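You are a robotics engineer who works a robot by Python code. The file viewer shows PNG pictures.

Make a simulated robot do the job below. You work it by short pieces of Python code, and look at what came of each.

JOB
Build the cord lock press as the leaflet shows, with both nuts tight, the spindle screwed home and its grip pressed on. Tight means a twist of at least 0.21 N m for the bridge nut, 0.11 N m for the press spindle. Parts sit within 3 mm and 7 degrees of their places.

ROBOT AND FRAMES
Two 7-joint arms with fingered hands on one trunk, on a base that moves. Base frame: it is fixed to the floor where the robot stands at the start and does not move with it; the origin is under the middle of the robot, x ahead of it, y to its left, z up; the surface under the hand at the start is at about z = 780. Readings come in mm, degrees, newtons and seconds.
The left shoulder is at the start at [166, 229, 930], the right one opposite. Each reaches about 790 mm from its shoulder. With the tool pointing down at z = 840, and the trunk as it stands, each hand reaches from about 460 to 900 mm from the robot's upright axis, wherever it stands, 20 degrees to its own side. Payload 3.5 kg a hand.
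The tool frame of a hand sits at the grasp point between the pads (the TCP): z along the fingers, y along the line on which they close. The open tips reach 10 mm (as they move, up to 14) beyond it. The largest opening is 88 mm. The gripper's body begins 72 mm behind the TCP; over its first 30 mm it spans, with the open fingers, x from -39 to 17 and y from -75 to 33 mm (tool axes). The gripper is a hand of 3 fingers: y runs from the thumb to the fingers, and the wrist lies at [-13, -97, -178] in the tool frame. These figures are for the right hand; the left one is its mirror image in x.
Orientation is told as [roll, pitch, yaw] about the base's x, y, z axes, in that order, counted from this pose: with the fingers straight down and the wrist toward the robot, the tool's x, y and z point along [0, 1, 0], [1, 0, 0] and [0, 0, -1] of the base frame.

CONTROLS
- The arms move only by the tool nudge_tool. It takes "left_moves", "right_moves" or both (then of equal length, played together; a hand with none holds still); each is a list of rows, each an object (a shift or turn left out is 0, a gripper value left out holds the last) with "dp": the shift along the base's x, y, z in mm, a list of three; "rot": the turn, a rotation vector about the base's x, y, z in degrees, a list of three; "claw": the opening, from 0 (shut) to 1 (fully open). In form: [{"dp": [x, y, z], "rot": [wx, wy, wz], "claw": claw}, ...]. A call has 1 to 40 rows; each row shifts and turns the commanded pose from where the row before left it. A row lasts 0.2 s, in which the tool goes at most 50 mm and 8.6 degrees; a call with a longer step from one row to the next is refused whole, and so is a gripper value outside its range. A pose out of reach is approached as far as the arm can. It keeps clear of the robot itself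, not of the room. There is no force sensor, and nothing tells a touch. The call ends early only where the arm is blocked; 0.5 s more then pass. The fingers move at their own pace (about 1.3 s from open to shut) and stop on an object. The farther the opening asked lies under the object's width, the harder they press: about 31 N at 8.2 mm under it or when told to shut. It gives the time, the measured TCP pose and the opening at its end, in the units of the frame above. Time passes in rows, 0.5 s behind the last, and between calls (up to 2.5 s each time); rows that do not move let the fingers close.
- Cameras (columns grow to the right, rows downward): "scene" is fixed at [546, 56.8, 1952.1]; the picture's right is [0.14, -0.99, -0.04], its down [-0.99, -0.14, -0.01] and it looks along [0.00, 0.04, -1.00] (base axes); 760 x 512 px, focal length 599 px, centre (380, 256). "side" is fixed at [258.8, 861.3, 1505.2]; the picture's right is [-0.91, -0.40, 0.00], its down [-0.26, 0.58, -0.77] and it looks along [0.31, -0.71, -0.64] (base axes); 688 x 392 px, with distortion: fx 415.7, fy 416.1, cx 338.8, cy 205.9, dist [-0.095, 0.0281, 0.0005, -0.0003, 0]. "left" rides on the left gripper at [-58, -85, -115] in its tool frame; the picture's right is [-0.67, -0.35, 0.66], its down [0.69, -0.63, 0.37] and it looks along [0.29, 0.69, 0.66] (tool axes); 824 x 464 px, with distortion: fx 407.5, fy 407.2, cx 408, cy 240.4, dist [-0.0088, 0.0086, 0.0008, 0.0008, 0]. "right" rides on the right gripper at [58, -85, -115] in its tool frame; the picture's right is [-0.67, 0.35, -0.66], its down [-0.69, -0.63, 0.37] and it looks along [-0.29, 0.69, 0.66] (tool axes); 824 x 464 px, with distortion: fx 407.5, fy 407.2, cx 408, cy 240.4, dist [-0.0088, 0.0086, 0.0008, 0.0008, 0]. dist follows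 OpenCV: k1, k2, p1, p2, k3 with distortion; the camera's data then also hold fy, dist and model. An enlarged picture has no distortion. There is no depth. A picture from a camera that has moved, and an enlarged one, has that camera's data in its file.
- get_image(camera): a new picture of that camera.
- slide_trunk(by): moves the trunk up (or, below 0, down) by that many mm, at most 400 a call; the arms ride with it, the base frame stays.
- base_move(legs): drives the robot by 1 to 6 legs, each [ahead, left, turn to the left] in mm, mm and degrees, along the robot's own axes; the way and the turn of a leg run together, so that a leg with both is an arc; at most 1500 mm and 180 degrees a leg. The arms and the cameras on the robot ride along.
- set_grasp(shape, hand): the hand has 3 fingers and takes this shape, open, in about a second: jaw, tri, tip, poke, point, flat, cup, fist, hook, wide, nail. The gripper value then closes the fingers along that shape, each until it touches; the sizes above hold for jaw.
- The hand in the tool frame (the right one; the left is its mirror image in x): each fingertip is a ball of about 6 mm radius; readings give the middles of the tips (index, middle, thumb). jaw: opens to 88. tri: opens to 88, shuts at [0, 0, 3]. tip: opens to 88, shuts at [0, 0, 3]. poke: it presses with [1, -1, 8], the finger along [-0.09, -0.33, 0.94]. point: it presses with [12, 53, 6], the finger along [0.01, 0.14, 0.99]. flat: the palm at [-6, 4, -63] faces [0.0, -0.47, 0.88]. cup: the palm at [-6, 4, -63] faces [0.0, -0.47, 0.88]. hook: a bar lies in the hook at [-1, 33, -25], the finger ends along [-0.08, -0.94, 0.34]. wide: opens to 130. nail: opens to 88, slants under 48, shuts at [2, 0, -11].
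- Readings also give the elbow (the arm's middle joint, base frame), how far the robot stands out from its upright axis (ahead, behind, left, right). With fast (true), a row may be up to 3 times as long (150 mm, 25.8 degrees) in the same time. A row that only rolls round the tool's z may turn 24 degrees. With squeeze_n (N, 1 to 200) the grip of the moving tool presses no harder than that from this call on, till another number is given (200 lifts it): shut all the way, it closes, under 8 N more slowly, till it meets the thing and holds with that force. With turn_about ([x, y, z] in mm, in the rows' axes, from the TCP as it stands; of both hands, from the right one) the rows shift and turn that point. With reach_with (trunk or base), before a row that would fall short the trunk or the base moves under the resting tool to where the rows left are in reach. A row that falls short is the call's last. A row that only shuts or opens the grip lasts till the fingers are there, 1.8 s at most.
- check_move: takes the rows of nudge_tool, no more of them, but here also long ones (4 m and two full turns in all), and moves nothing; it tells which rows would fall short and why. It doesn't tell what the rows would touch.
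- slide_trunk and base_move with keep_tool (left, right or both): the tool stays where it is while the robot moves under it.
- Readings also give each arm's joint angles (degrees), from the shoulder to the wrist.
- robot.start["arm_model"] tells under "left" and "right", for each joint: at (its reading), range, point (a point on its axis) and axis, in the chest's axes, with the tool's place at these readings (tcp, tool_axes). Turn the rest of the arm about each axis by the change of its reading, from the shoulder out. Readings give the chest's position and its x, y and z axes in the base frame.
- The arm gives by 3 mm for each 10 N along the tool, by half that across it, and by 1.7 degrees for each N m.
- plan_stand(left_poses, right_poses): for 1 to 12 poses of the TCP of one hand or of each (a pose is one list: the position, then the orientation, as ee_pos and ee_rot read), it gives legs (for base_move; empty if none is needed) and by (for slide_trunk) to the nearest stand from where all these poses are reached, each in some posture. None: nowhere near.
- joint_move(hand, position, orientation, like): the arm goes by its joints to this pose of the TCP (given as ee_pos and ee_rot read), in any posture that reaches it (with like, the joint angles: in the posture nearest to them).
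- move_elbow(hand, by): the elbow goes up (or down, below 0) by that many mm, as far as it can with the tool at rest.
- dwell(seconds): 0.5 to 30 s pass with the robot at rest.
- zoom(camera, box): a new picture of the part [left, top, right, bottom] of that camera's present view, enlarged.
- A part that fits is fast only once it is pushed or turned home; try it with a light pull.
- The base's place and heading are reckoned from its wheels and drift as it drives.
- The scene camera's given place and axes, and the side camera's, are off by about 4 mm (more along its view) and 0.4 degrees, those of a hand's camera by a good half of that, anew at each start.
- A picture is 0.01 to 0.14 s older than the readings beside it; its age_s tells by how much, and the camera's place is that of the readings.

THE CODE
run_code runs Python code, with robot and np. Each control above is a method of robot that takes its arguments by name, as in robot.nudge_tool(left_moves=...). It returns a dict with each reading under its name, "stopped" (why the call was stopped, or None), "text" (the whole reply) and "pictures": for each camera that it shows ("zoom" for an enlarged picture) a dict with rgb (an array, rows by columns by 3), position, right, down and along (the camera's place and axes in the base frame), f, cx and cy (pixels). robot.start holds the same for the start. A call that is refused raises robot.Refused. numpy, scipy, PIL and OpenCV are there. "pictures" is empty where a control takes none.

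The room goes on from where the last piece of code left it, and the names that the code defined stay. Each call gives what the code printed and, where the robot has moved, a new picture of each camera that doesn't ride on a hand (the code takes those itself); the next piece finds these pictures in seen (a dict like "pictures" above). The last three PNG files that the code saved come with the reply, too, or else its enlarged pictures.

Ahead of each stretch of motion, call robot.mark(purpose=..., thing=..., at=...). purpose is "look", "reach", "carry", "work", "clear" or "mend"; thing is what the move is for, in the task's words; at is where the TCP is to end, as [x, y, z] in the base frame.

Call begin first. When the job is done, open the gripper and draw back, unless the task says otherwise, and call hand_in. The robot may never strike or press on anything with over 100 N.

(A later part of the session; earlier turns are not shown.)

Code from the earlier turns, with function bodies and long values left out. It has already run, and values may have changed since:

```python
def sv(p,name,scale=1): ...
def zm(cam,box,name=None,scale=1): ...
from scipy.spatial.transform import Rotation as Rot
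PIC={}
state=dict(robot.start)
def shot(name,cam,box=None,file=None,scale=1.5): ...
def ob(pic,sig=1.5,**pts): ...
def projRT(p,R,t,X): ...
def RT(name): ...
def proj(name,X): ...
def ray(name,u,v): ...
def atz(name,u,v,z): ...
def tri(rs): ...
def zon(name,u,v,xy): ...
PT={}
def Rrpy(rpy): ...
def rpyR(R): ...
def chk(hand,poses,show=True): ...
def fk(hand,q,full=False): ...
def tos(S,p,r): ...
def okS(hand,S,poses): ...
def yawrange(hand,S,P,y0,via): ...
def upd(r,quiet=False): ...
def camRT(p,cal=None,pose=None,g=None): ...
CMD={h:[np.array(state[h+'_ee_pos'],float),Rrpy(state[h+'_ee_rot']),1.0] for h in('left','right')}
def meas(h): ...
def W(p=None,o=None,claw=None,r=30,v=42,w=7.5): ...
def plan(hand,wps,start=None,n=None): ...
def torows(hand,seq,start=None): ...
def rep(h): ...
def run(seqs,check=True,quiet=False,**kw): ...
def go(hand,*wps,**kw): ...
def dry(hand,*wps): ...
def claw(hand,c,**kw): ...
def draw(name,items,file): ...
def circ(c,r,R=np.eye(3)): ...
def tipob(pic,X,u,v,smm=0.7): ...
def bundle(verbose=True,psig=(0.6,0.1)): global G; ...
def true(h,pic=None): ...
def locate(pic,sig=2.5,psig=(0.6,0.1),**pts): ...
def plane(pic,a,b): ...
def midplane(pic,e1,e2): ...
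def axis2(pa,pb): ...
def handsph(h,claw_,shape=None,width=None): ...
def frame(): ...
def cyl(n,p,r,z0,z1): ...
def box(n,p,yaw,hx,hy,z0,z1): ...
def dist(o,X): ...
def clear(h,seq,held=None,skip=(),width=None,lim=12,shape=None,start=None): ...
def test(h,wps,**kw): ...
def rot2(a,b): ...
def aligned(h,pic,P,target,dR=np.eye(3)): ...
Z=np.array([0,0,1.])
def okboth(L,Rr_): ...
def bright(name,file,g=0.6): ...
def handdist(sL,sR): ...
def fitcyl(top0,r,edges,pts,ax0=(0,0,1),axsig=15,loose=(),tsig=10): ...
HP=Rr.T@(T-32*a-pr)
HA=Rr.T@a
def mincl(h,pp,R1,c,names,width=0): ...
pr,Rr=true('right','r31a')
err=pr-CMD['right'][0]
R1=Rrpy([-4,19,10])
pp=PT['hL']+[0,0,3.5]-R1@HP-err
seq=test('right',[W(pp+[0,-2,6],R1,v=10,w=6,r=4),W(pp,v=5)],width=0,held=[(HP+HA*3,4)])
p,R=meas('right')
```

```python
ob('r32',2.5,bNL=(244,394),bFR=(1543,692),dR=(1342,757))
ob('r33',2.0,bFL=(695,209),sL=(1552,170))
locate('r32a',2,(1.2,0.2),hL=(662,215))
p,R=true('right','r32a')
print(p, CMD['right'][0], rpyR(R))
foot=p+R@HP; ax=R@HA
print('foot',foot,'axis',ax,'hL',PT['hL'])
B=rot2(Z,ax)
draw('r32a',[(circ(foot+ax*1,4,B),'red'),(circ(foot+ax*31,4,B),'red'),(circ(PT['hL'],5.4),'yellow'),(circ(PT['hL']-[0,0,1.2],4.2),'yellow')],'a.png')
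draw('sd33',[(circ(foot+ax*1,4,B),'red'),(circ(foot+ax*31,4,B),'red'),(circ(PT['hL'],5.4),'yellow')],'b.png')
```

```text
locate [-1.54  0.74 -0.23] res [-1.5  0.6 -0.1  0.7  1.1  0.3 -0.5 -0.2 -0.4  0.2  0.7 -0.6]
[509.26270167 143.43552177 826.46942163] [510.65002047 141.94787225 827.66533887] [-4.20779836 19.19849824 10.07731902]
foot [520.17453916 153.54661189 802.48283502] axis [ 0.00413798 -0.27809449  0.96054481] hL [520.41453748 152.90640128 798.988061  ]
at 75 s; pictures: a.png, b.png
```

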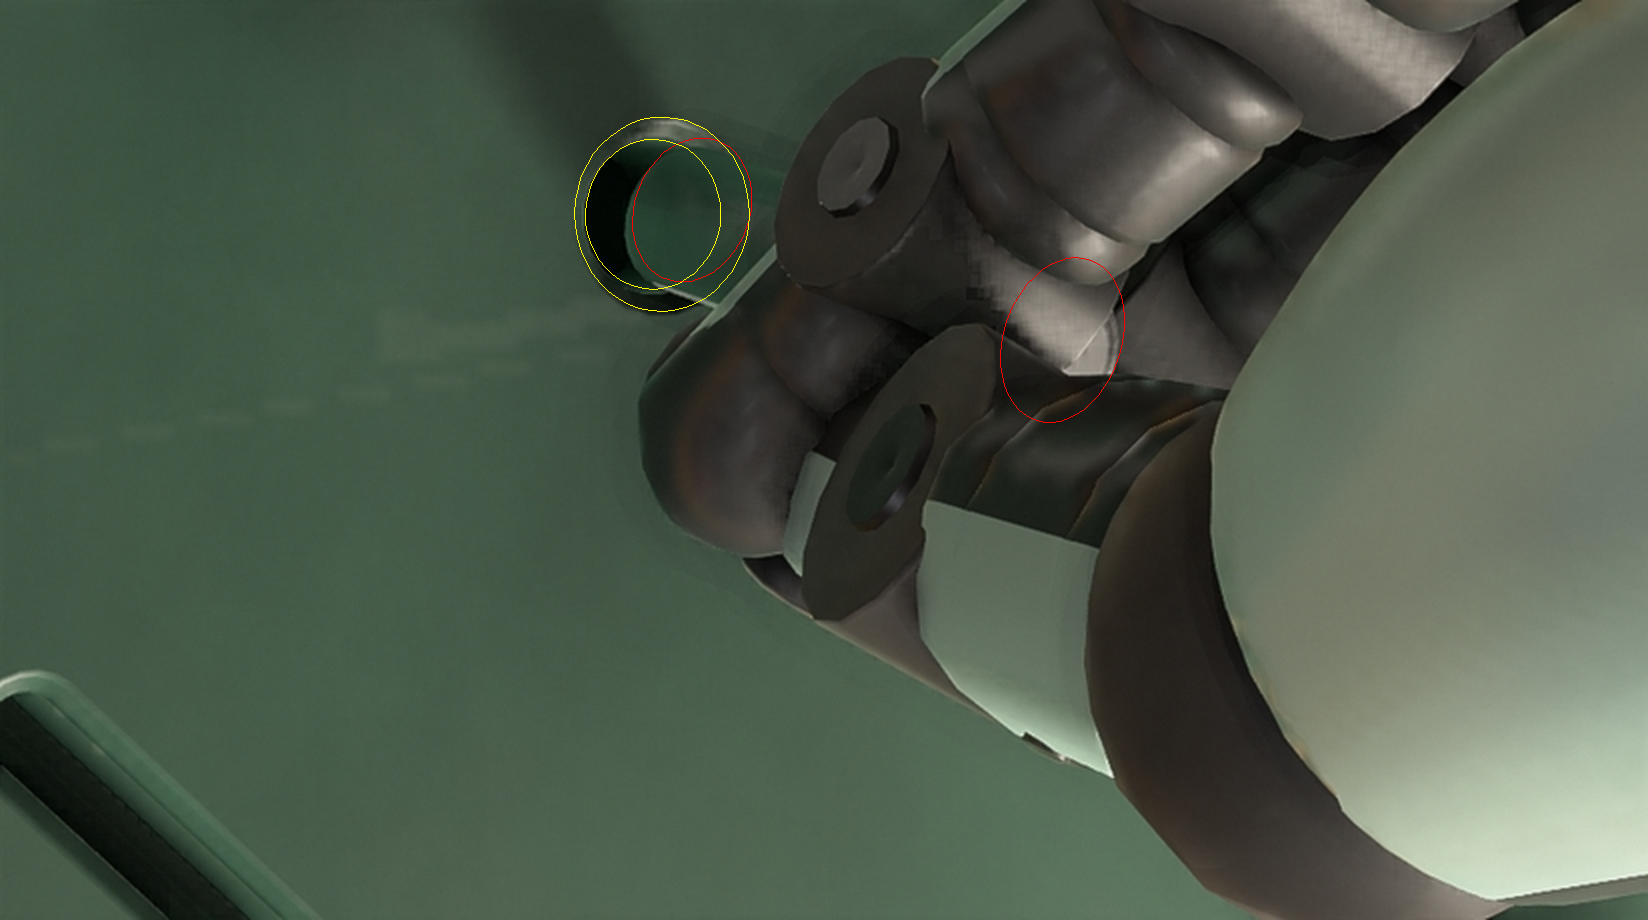

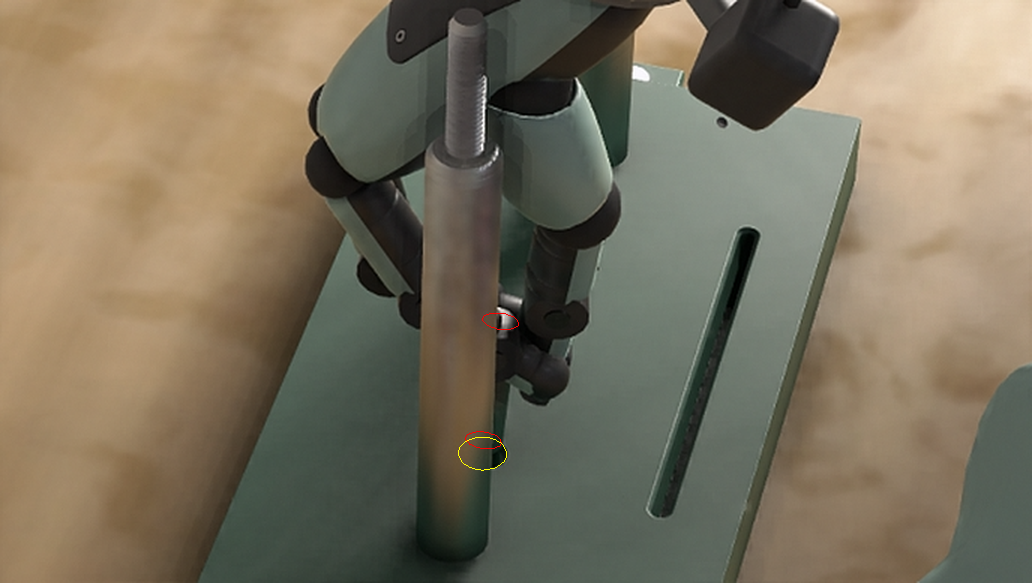

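```python
foot0=foot+np.array([-0.1,-0.5,-0.1])
d=np.array([520.4,153.15,796.8])-foot0
print(d)
tgt=CMD['right'][0]+d
seq=test('right',[W(tgt,v=2.0)],skip=('base',))
robot.mark(purpose='carry',thing='second dowel',at=tgt.tolist())
run({'right':seq})
shot('r34','right',[220,200,520,420],'r34.png',2)
shot('r34a','right',[330,250,420,320],'r34a.png',2)
shot('sd34','side',[335,192,385,245],'sd34.png')
```

```text
[ 0.32546084  0.10338811 -5.58283502]
rows 5 near: {'colL': (8.6, 'palm', 4), 'studL': (10.0, 'wrist', 4)}
every row is in reach
right t 76.1 pos [511.1 142.9 821.5] rot [-4.1, 19.2, 10.0] err [ 0.1  0.8 -0.6] [-0.1  0.2  0. ] w 0.1 tips [[6.8, 0.3, 2.2], [-8.4, 2.8, 2.2], [1.0, 1.9, -0.4]]
at 76 s; pictures: scene, side, r34.png, r34a.png, sd34.png
```

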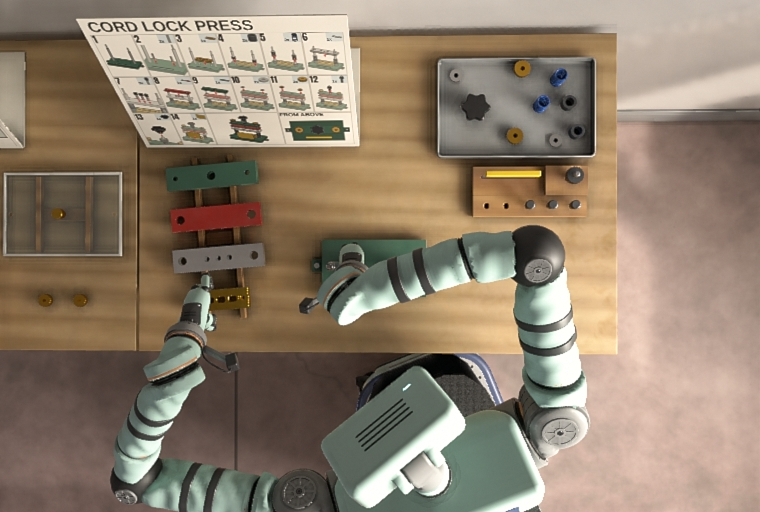

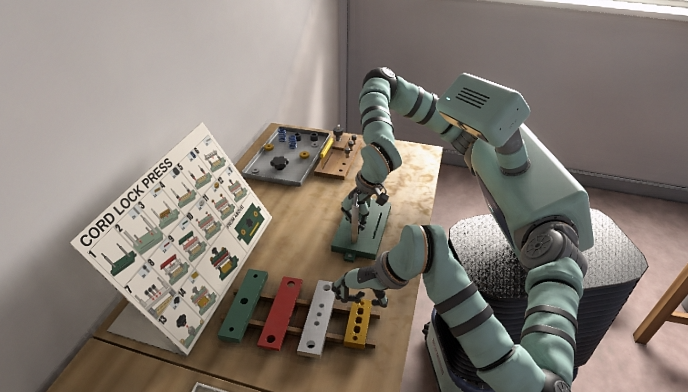

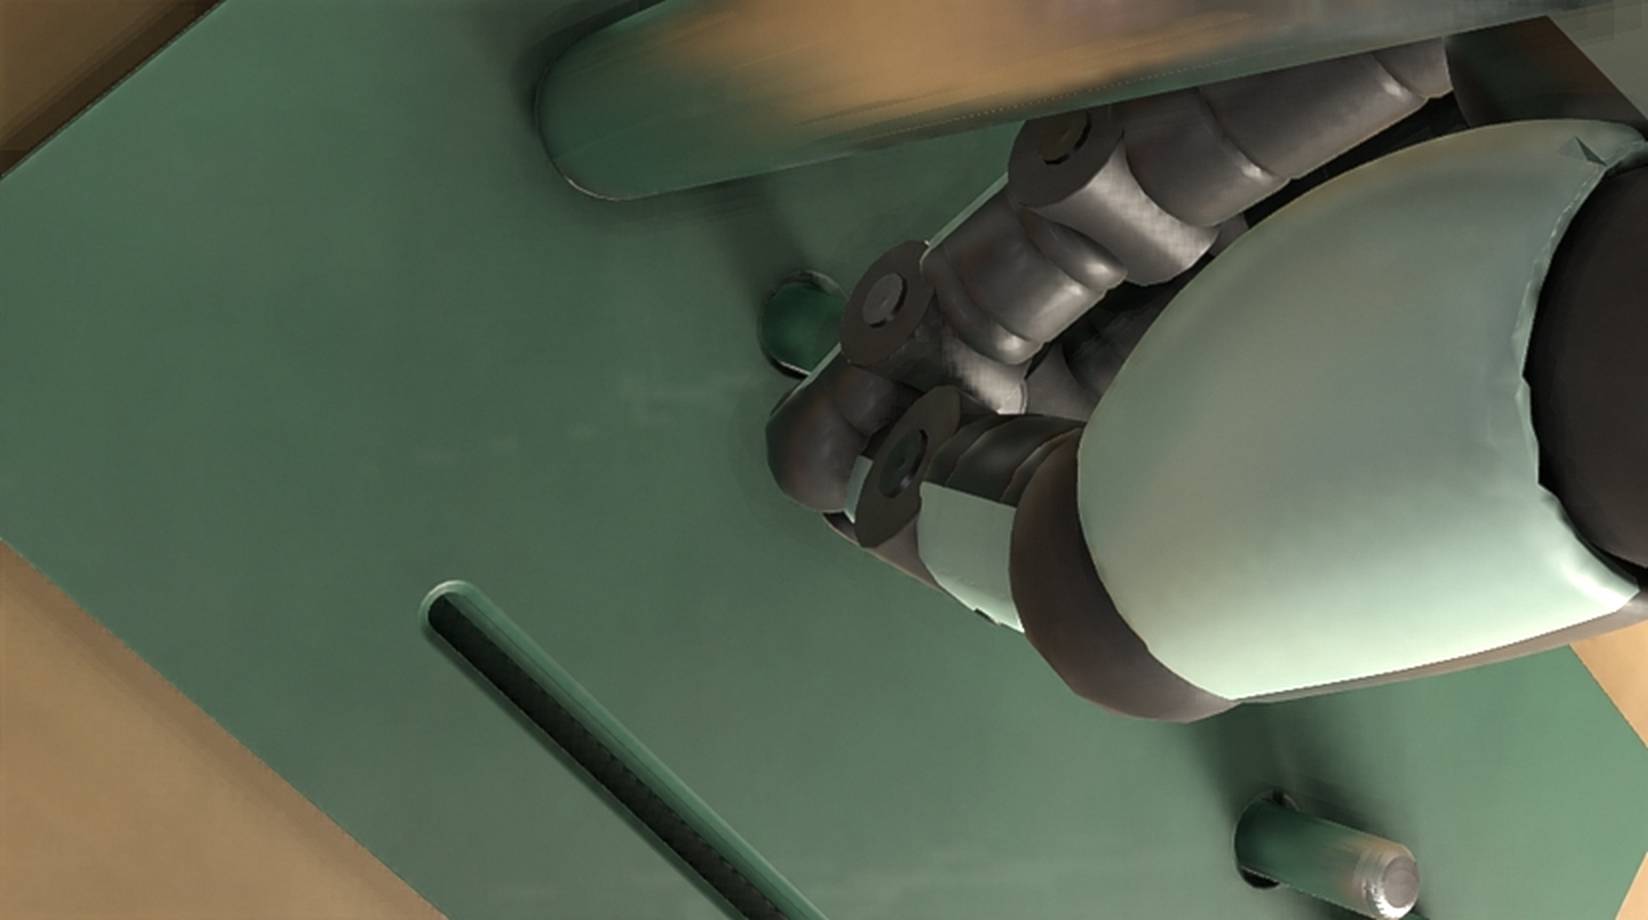

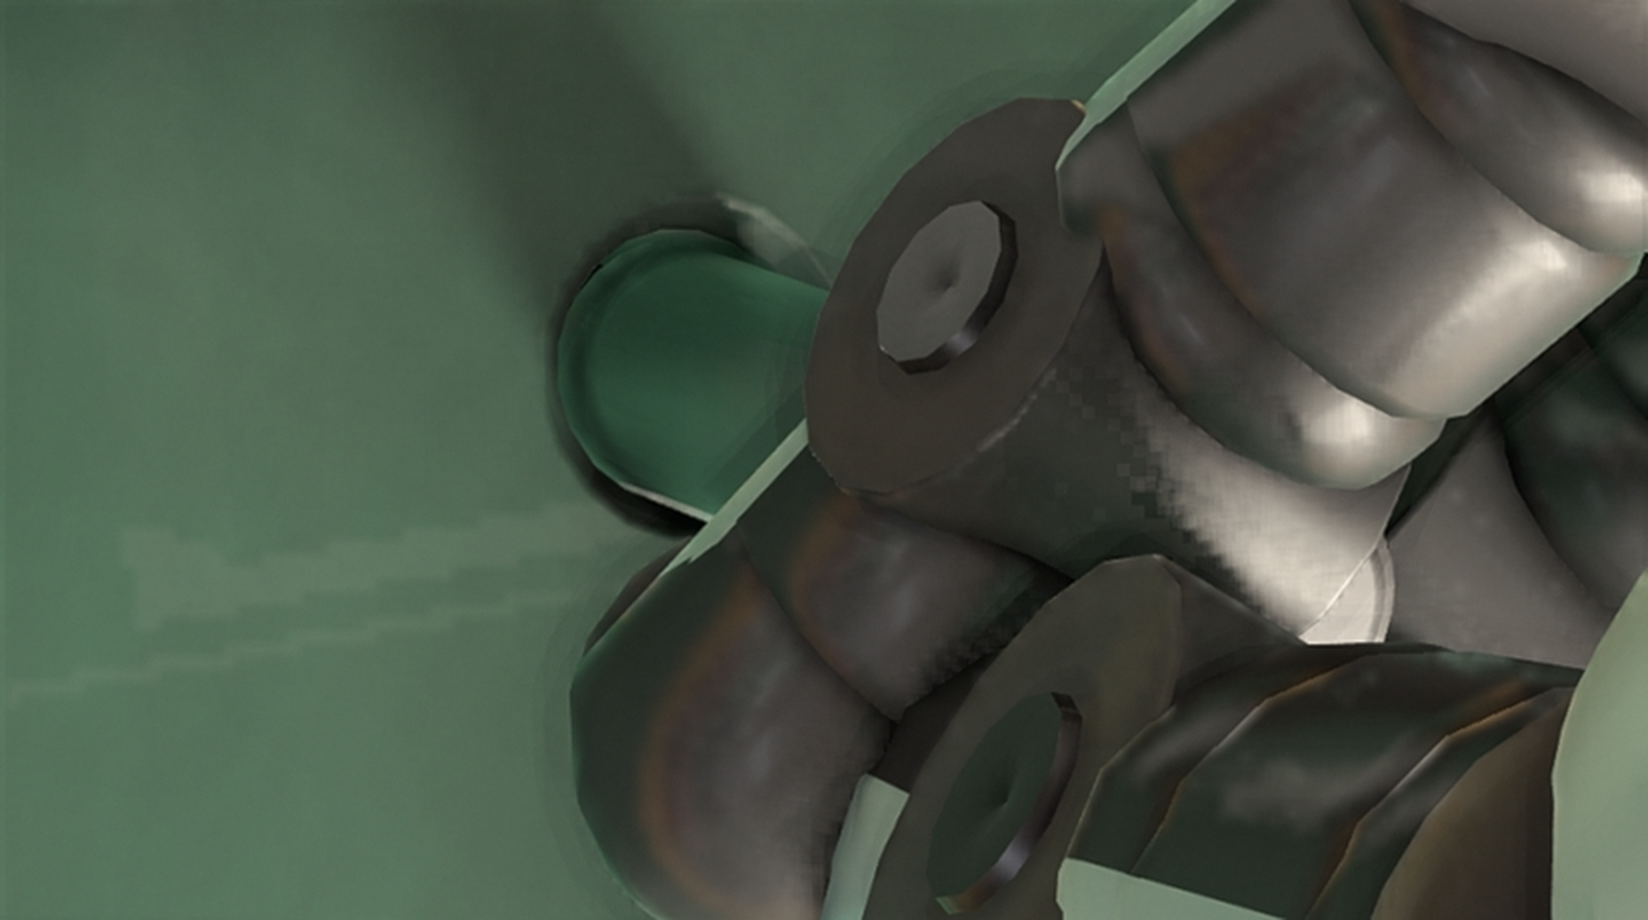

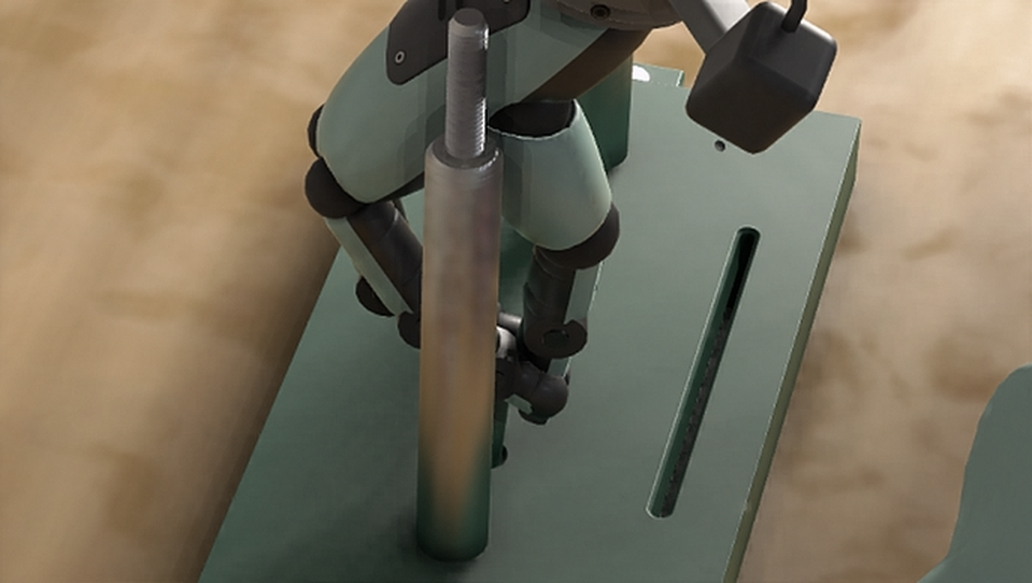

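```python
ob('r34a',4,hL=(706,366))
locate('r34',2,(1.2,0.2),dR=(1392,884))
pT,RT_=true('right','r34a')
foot=pT+RT_@HP+[-0.1,-0.5,-0.1]; ax=RT_@HA
GT=RT_.T@(foot+27*ax-pT)
print('foot',foot,'G',foot+27*ax,GT)
offR=pT-CMD['right'][0]; dRR=RT_@CMD['right'][1].T
h=PT['hL']
def pose_for(G,droll,dyaw=0):
    D=Rot.from_rotvec([0,0,np.radians(dyaw)]).as_matrix()@Rot.from_rotvec([np.radians(droll),0,0]).as_matrix()
    Rt=D@RT_; pt=np.array(G)-Rt@GT
    return pt,Rt,pt-offR,D@CMD['right'][1]
for dr in (0,1,2,3,4,6):
    for dy in (0,-10,10):
        pt,Rt,_,_=pose_for([h[0],h[1],814.3],dr,dy)
        print(dr,dy,mincl('right',pt,Rt,0,['colL','studL']),mincl('right',pt,Rt,0,['colR','studR','dR'])[0].round(1))
```

```text
locate [-0.54  1.66  1.48] res [-0.7  0.1  1.1 -0.3]
foot [521.32616437 154.19755495 798.88852582] G [521.47982412 146.68860486 824.82290565] [-0.23767836  9.89562231 -5.39972151]
0 0 (np.float64(-0.7795292370840912), 'studL', 'wrist') 63.3
0 -10 (np.float64(-3.7111105135330575), 'studL', 'wrist') 60.2
0 10 (np.float64(-2.3403909045357256), 'colL', 'palm') 62.5
1 0 (np.float64(0.9917269200799712), 'colL', 'palm') 63.2
1 -10 (np.float64(-1.6297868996401732), 'studL', 'wrist') 60.0
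1 10 (np.float64(-1.0344331649964982), 'colL', 'palm') 60.1
2 0 (np.float64(2.6117674378135547), 'colL', 'palm') 62.3
2 -10 (np.float64(0.47618967116829936), 'studL', 'wrist') 59.7
2 10 (np.float64(0.30116137421725675), 'colL', 'palm') 57.6
3 0 (np.float64(4.0643736684624), 'colL', 'palm') 60.0
3 -10 (np.float64(2.6028956944997077), 'studL', 'wrist') 59.5
3 10 (np.float64(1.6615830251765846), 'colL', 'palm') 55.2
4 0 (np.float64(5.317414411505913), 'colL', 'palm') 57.8
4 -10 (np.float64(4.747027939977762), 'studL', 'wrist') 59.2
4 10 (np.float64(3.0428585552308984), 'colL', 'palm') 52.9
6 0 (np.float64(7.90350172953095), 'colL', 'palm') 53.3
6 -10 (np.float64(8.278160463144452), 'colL', 'index') 58.8
6 10 (np.float64(5.855229767688632), 'colL', 'palm') 48.1
at 76 s; pictures: none, as the robot has not moved
```

```python
pT=np.array([509.59,143.54,820.89]);RT_=Rrpy([-4.2,19.2,10.08])
foot=pT+RT_@HP+[-0.1,-0.5,-0.1]; ax=RT_@HA
G0=foot+27*ax;GT=RT_.T@(G0-pT);offR=pT-CMD['right'][0]
print(foot,G0)
wps=[]
for th,dep,dr in [(14,3.0,0.4),(9,4.1,1.6),(4,5.2,2.8),(0,6.6,4.0)]:
    t=np.radians(th)
    G=np.array([h[0],h[1]+0.2*(th>0)+(dep-1.2)*np.tan(t)*0.5-27*np.sin(t),h[2]-dep+27*np.cos(t)])
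    pt,Rt,pc,Rc=pose_for(G,dr);print(G,mincl('right',pt,Rt,0,['colL','studL'])[0].round(1))
    wps.append(W(pc,Rc,v=1.2,w=1.0,r=2))
seq=test('right',wps,skip=('base',))
robot.mark(purpose='carry',thing='second dowel',at=wps[-1]['p'].tolist())
run({'right':seq})
shot('r35','right',[220,200,520,420],'r35.png',2)
shot('r35a','right',[330,250,420,320],'r35a.png',2)
shot('sd35','side',[335,192,385,245],'sd35.png')
```

```text
[520.4006584  153.15403782 796.80411976] [520.51365167 145.64232371 822.73790822]
[520.41453748 146.79890531 822.18604561] 5.8
[520.41453748 149.11232817 821.5556462 ] 5.4
[520.41453748 151.36283012 820.72229036] 5.1
[520.41453748 152.90640128 819.388061  ] 5.3
rows 9 near: {'colL': (7.4, 'palm', 6), 'studL': (9.5, 'wrist', 1)}
every row is in reach
right t 78.3 pos [509.5 148.9 818. ] rot [-0.3, 18.2, 11.3] err [-1.4 -0.5 -0.6] [-0.4 -0.1  0.1] w 0.1 tips [[6.8, 0.3, 2.2], [-8.4, 2.8, 2.2], [1.5, -0.2, -0.6]]
at 79 s; pictures: scene, side, r35.png, r35a.png, sd35.png
```

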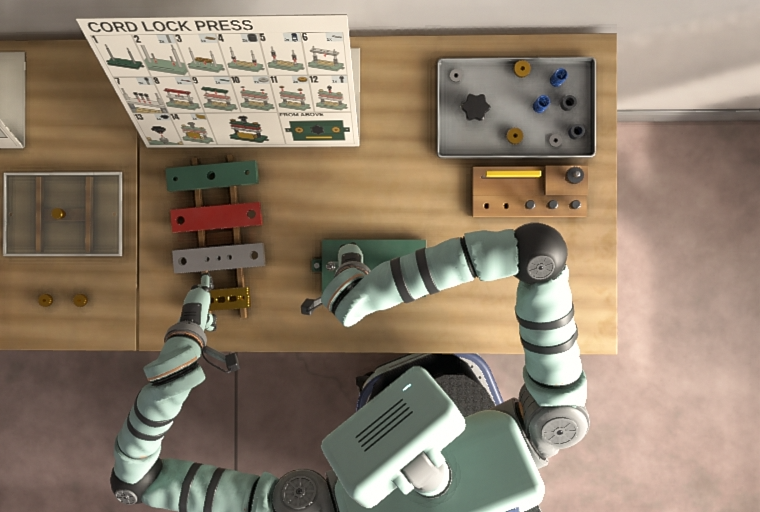

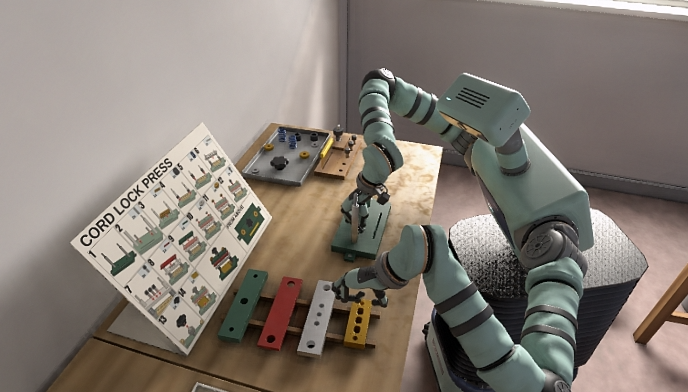

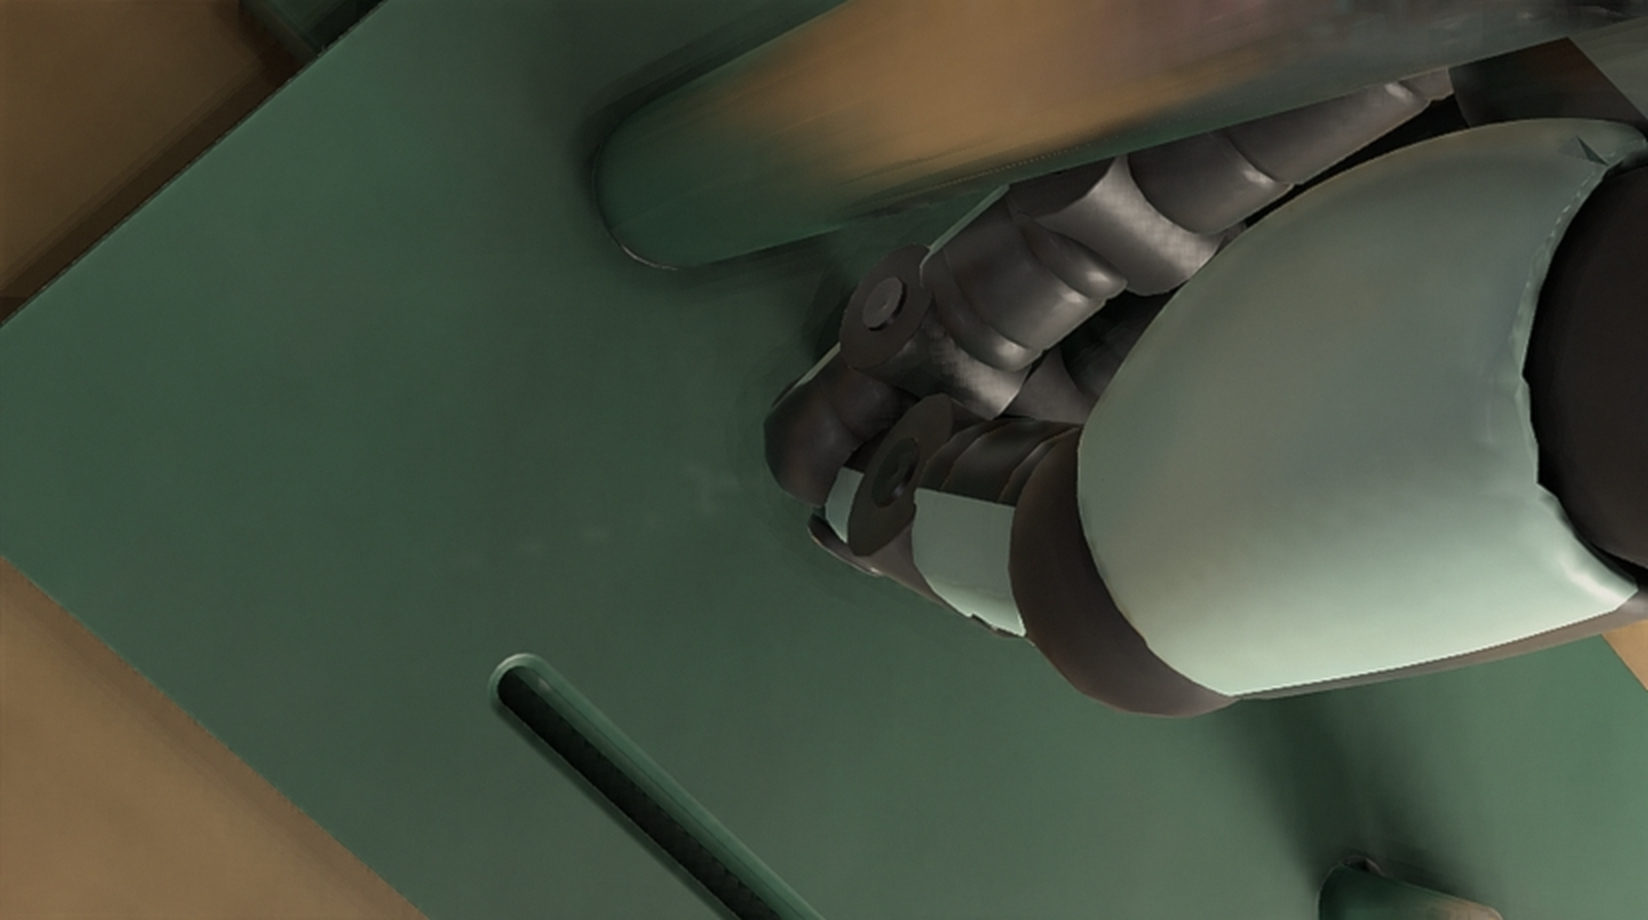

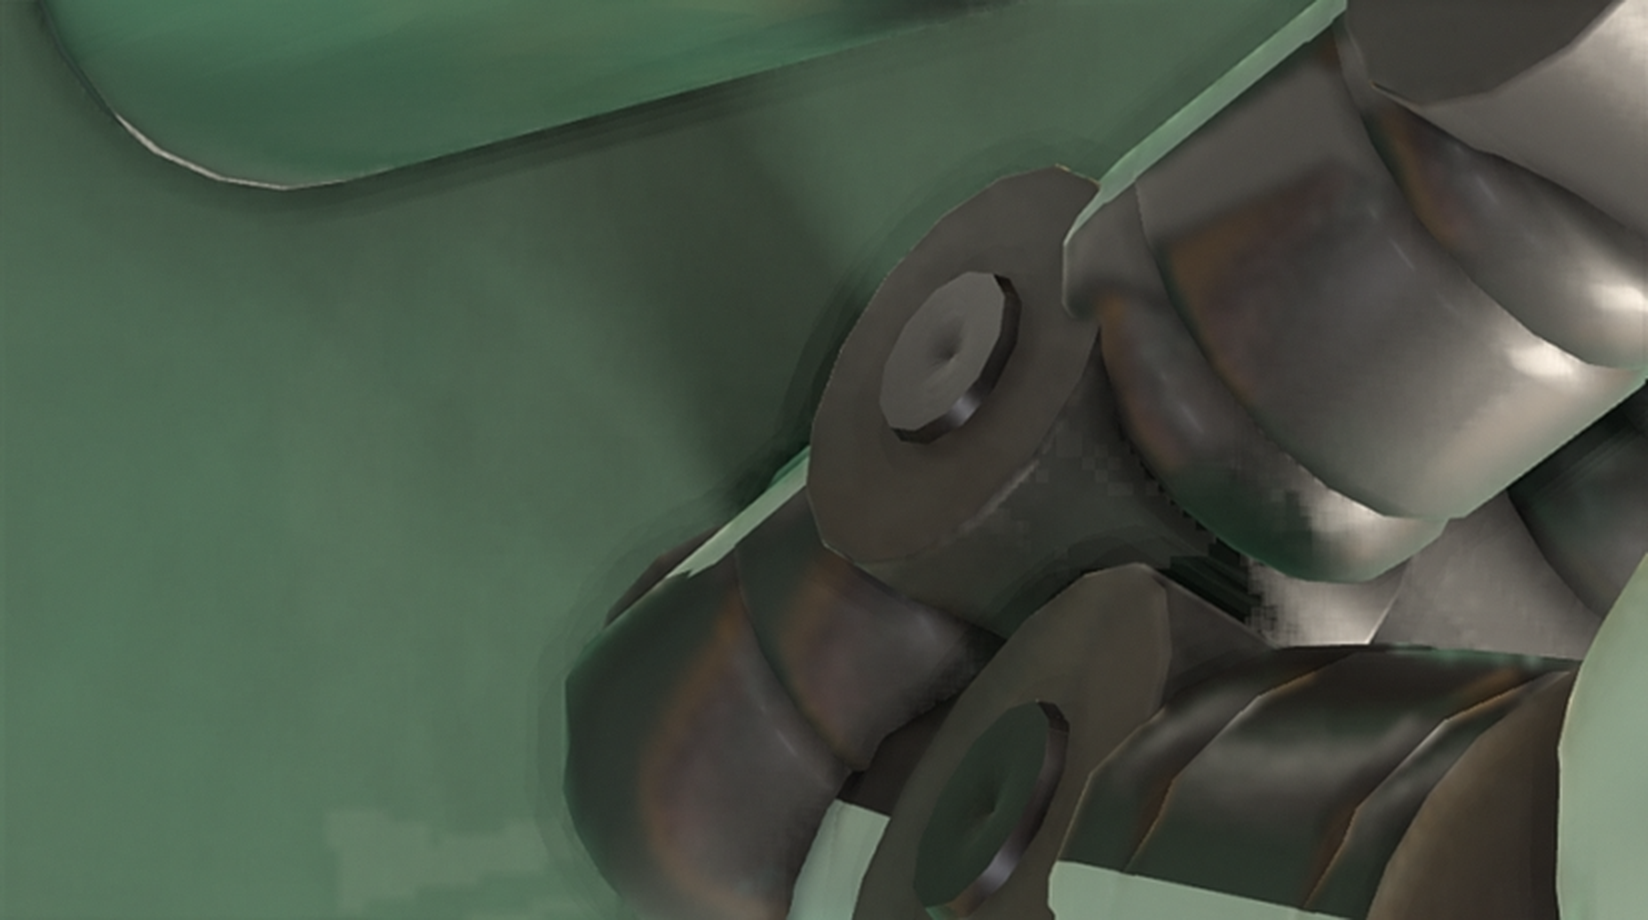

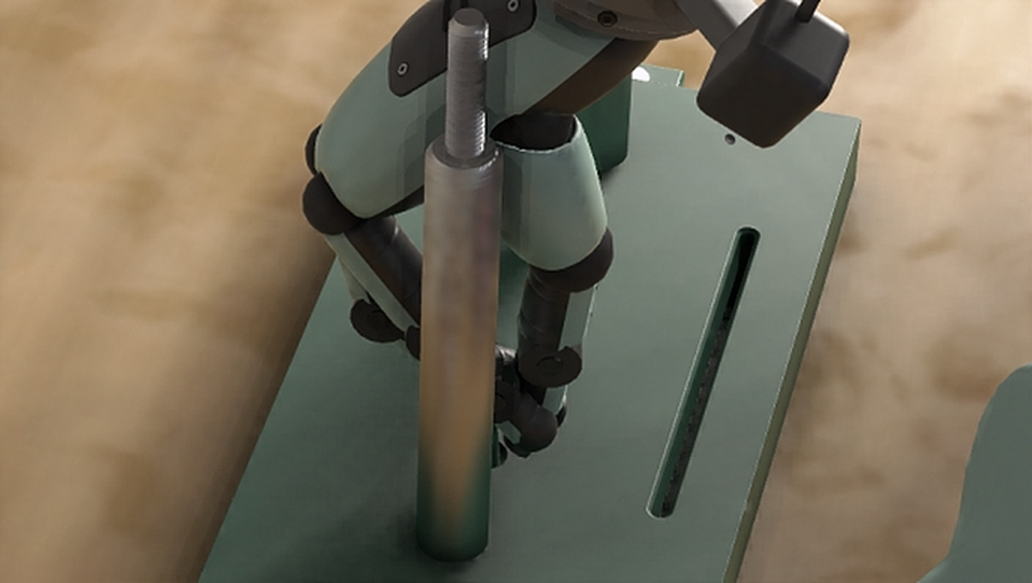

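```python
shot('sd35a','side',[350,218,368,238],'sd35a.png',2)
dd=[(circ(h+[0,0,z],4),'red') for z in (0,10,20)]+[(circ(h,5.4),'yellow')]
draw('sd35a',dd,'a.png')
draw('r35a',dd,'b.png')
shot('sc35','scene',[325,240,375,285],'sc35.png',2)
bright('sd35a','c.png',0.5)
```

```text
at 79 s; pictures: b.png, sc35.png, c.png
```

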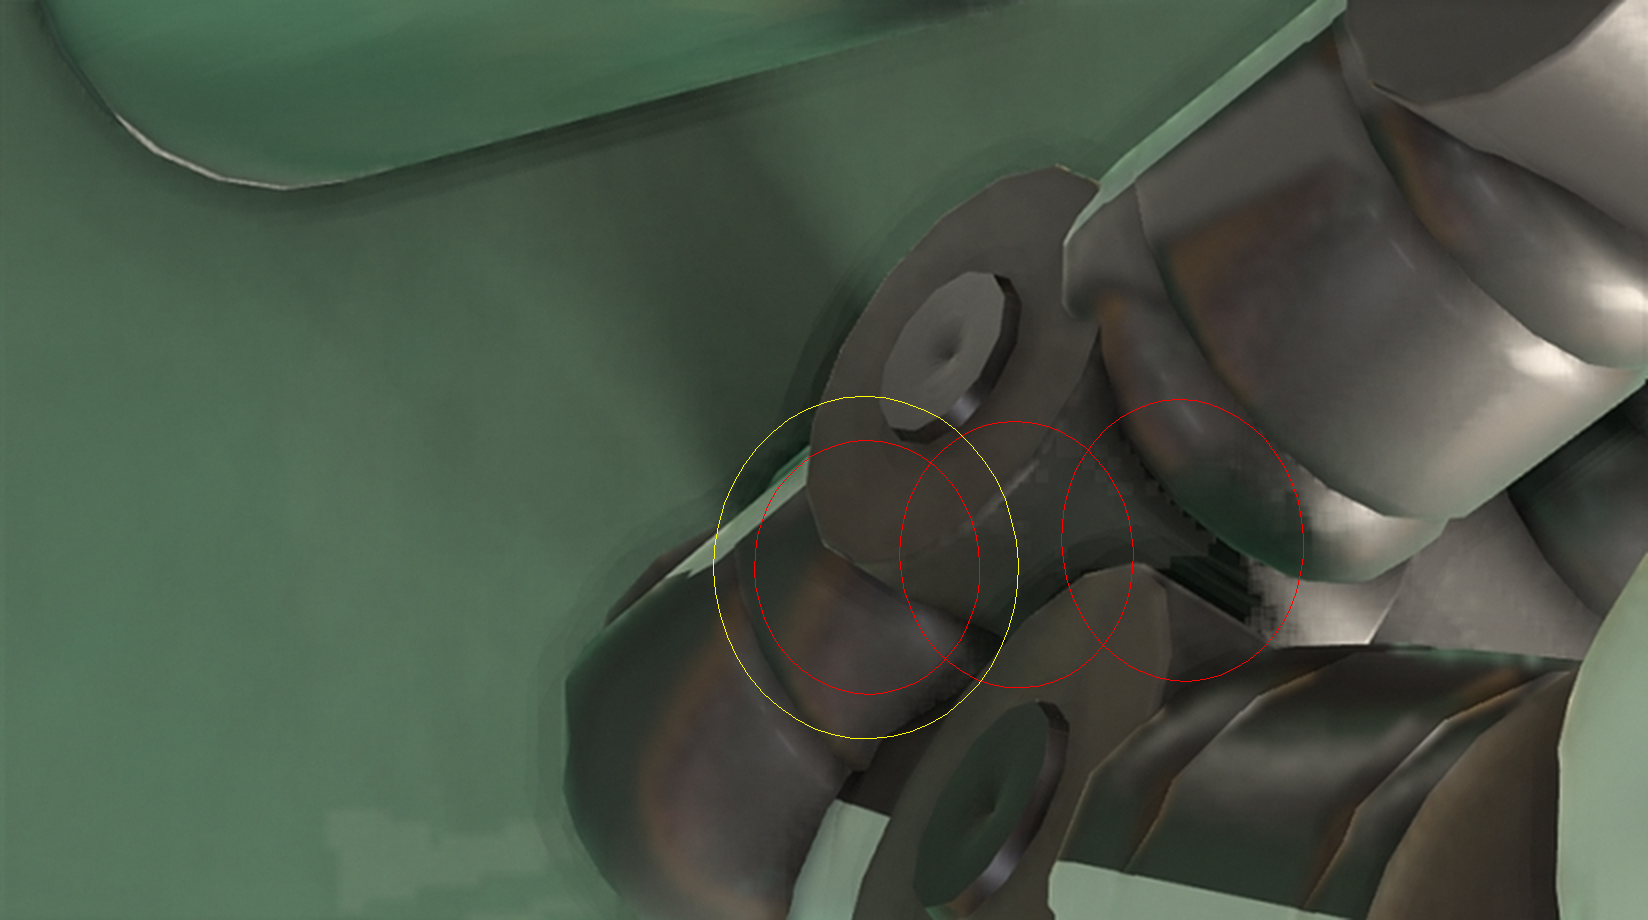

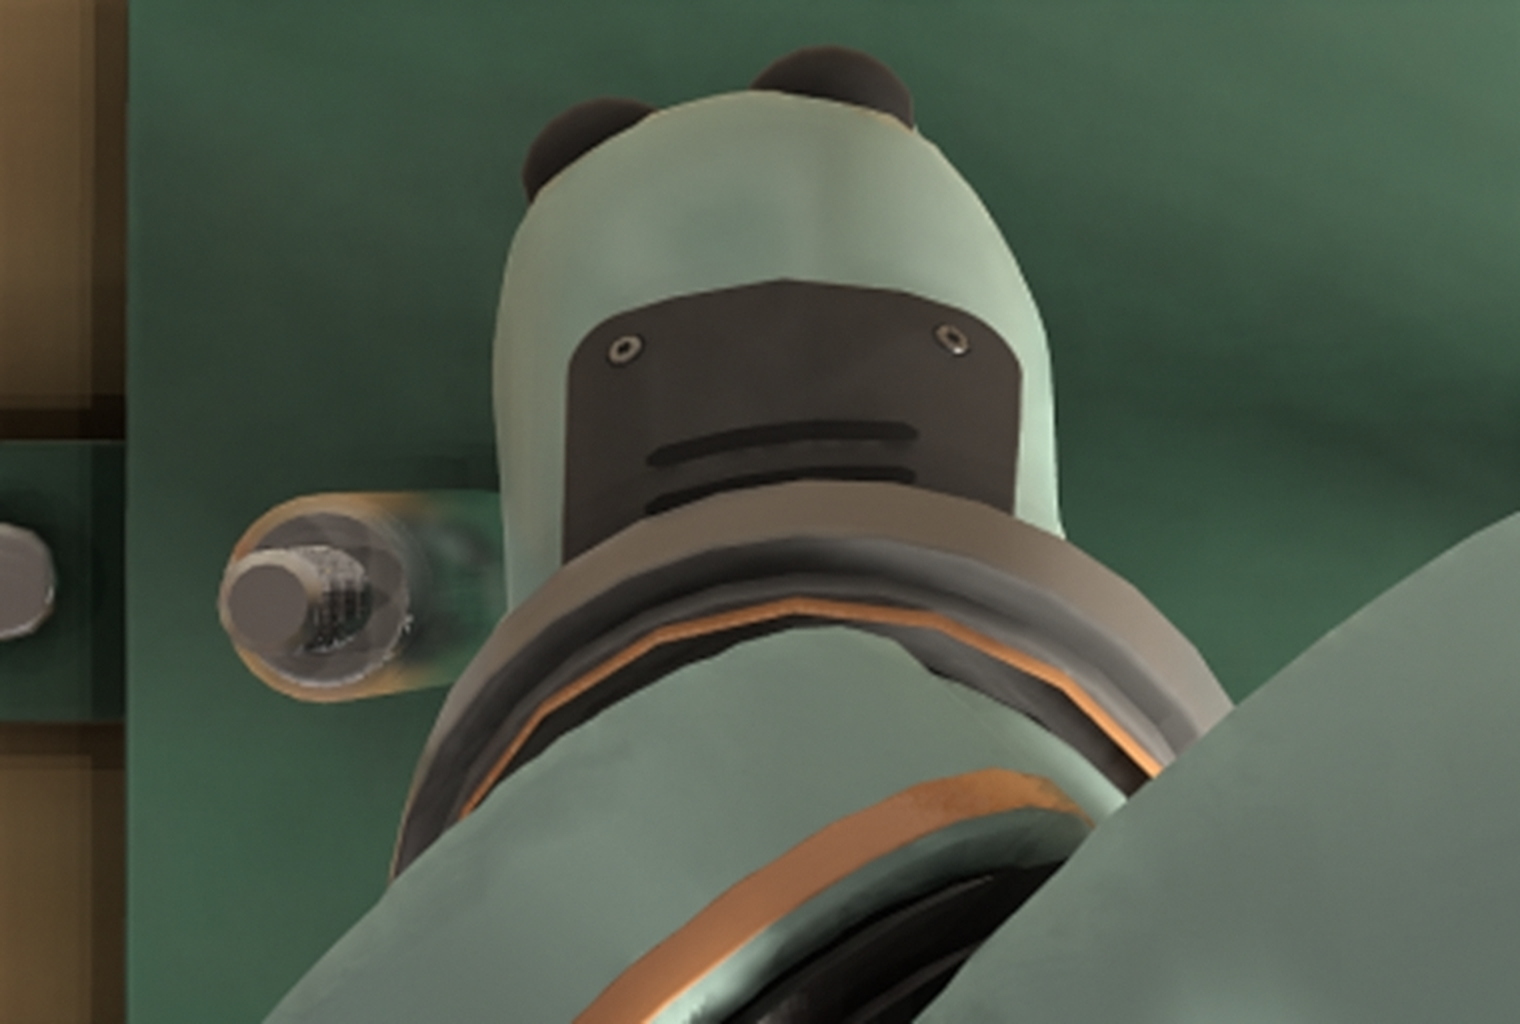

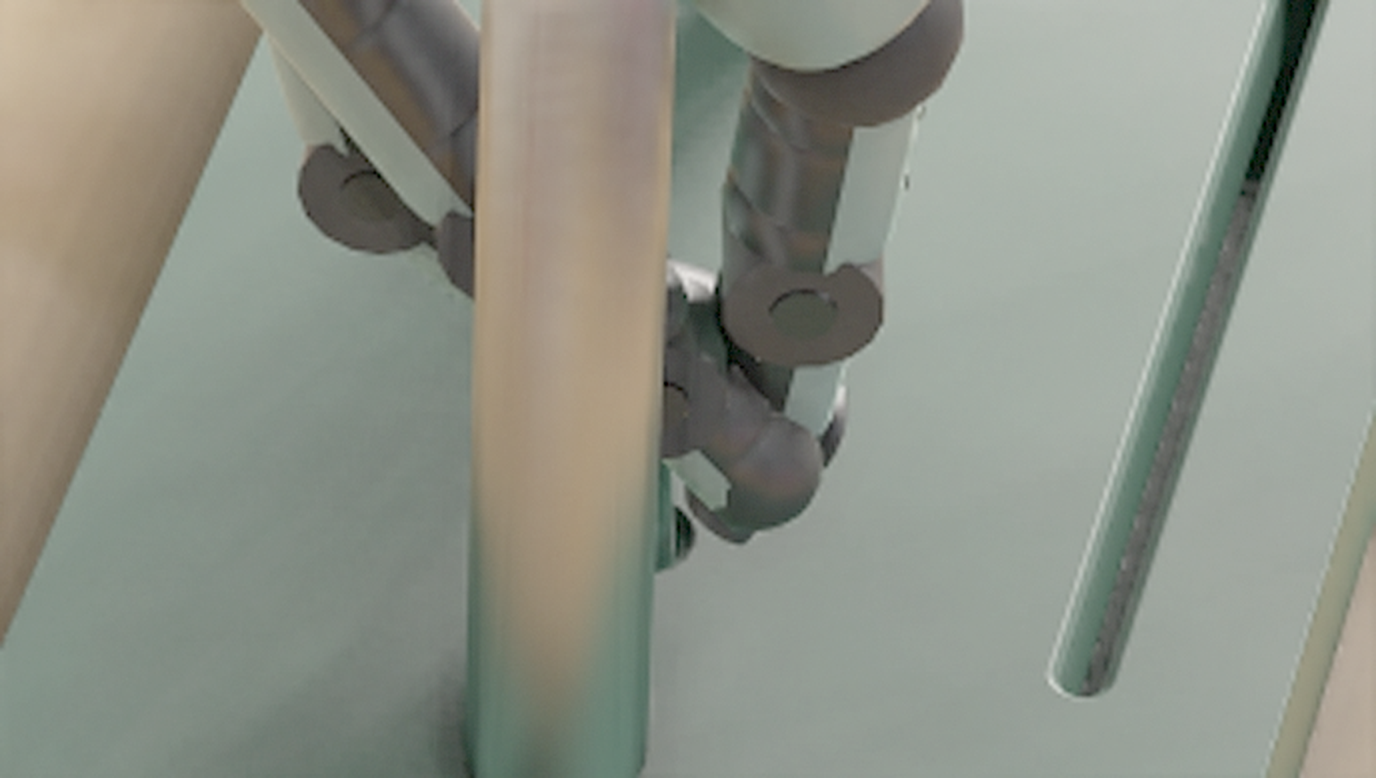

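```python
p0=CMD['right'][0]
wps=[W(p0+[-5,-0.7,2.5],v=3,r=2),W(p0+[-11,-1.6,16],v=7)]
seq=test('right',wps,skip=('base',))
robot.mark(purpose='clear',thing='second dowel',at=wps[-1]['p'].tolist())
run({'right':seq})
shot('r36','right',[220,200,520,420],'r36.png',2)
shot('sd36','side',[350,218,368,238],'sd36.png',1.5)
draw('r36',dd,'a.png');draw('sd36',dd,'b.png')
```

```text
rows 6 near: {'colL': (5.7, 'palm', 2), 'studL': (8.7, 'palm', 5)}
every row is in reach
right t 80.3 pos [500.4 148.3 834. ] rot [-0.3, 18.2, 11.3] err [ 0.5  0.5 -0.6] [-0.4 -0.1  0.1] w 0.1 tips [[6.8, -1.3, 3.7], [-7.3, 2.4, 1.5], [1.3, 0.1, 1.2]]
at 81 s; pictures: scene, side, sd36.png, a.png, b.png
```

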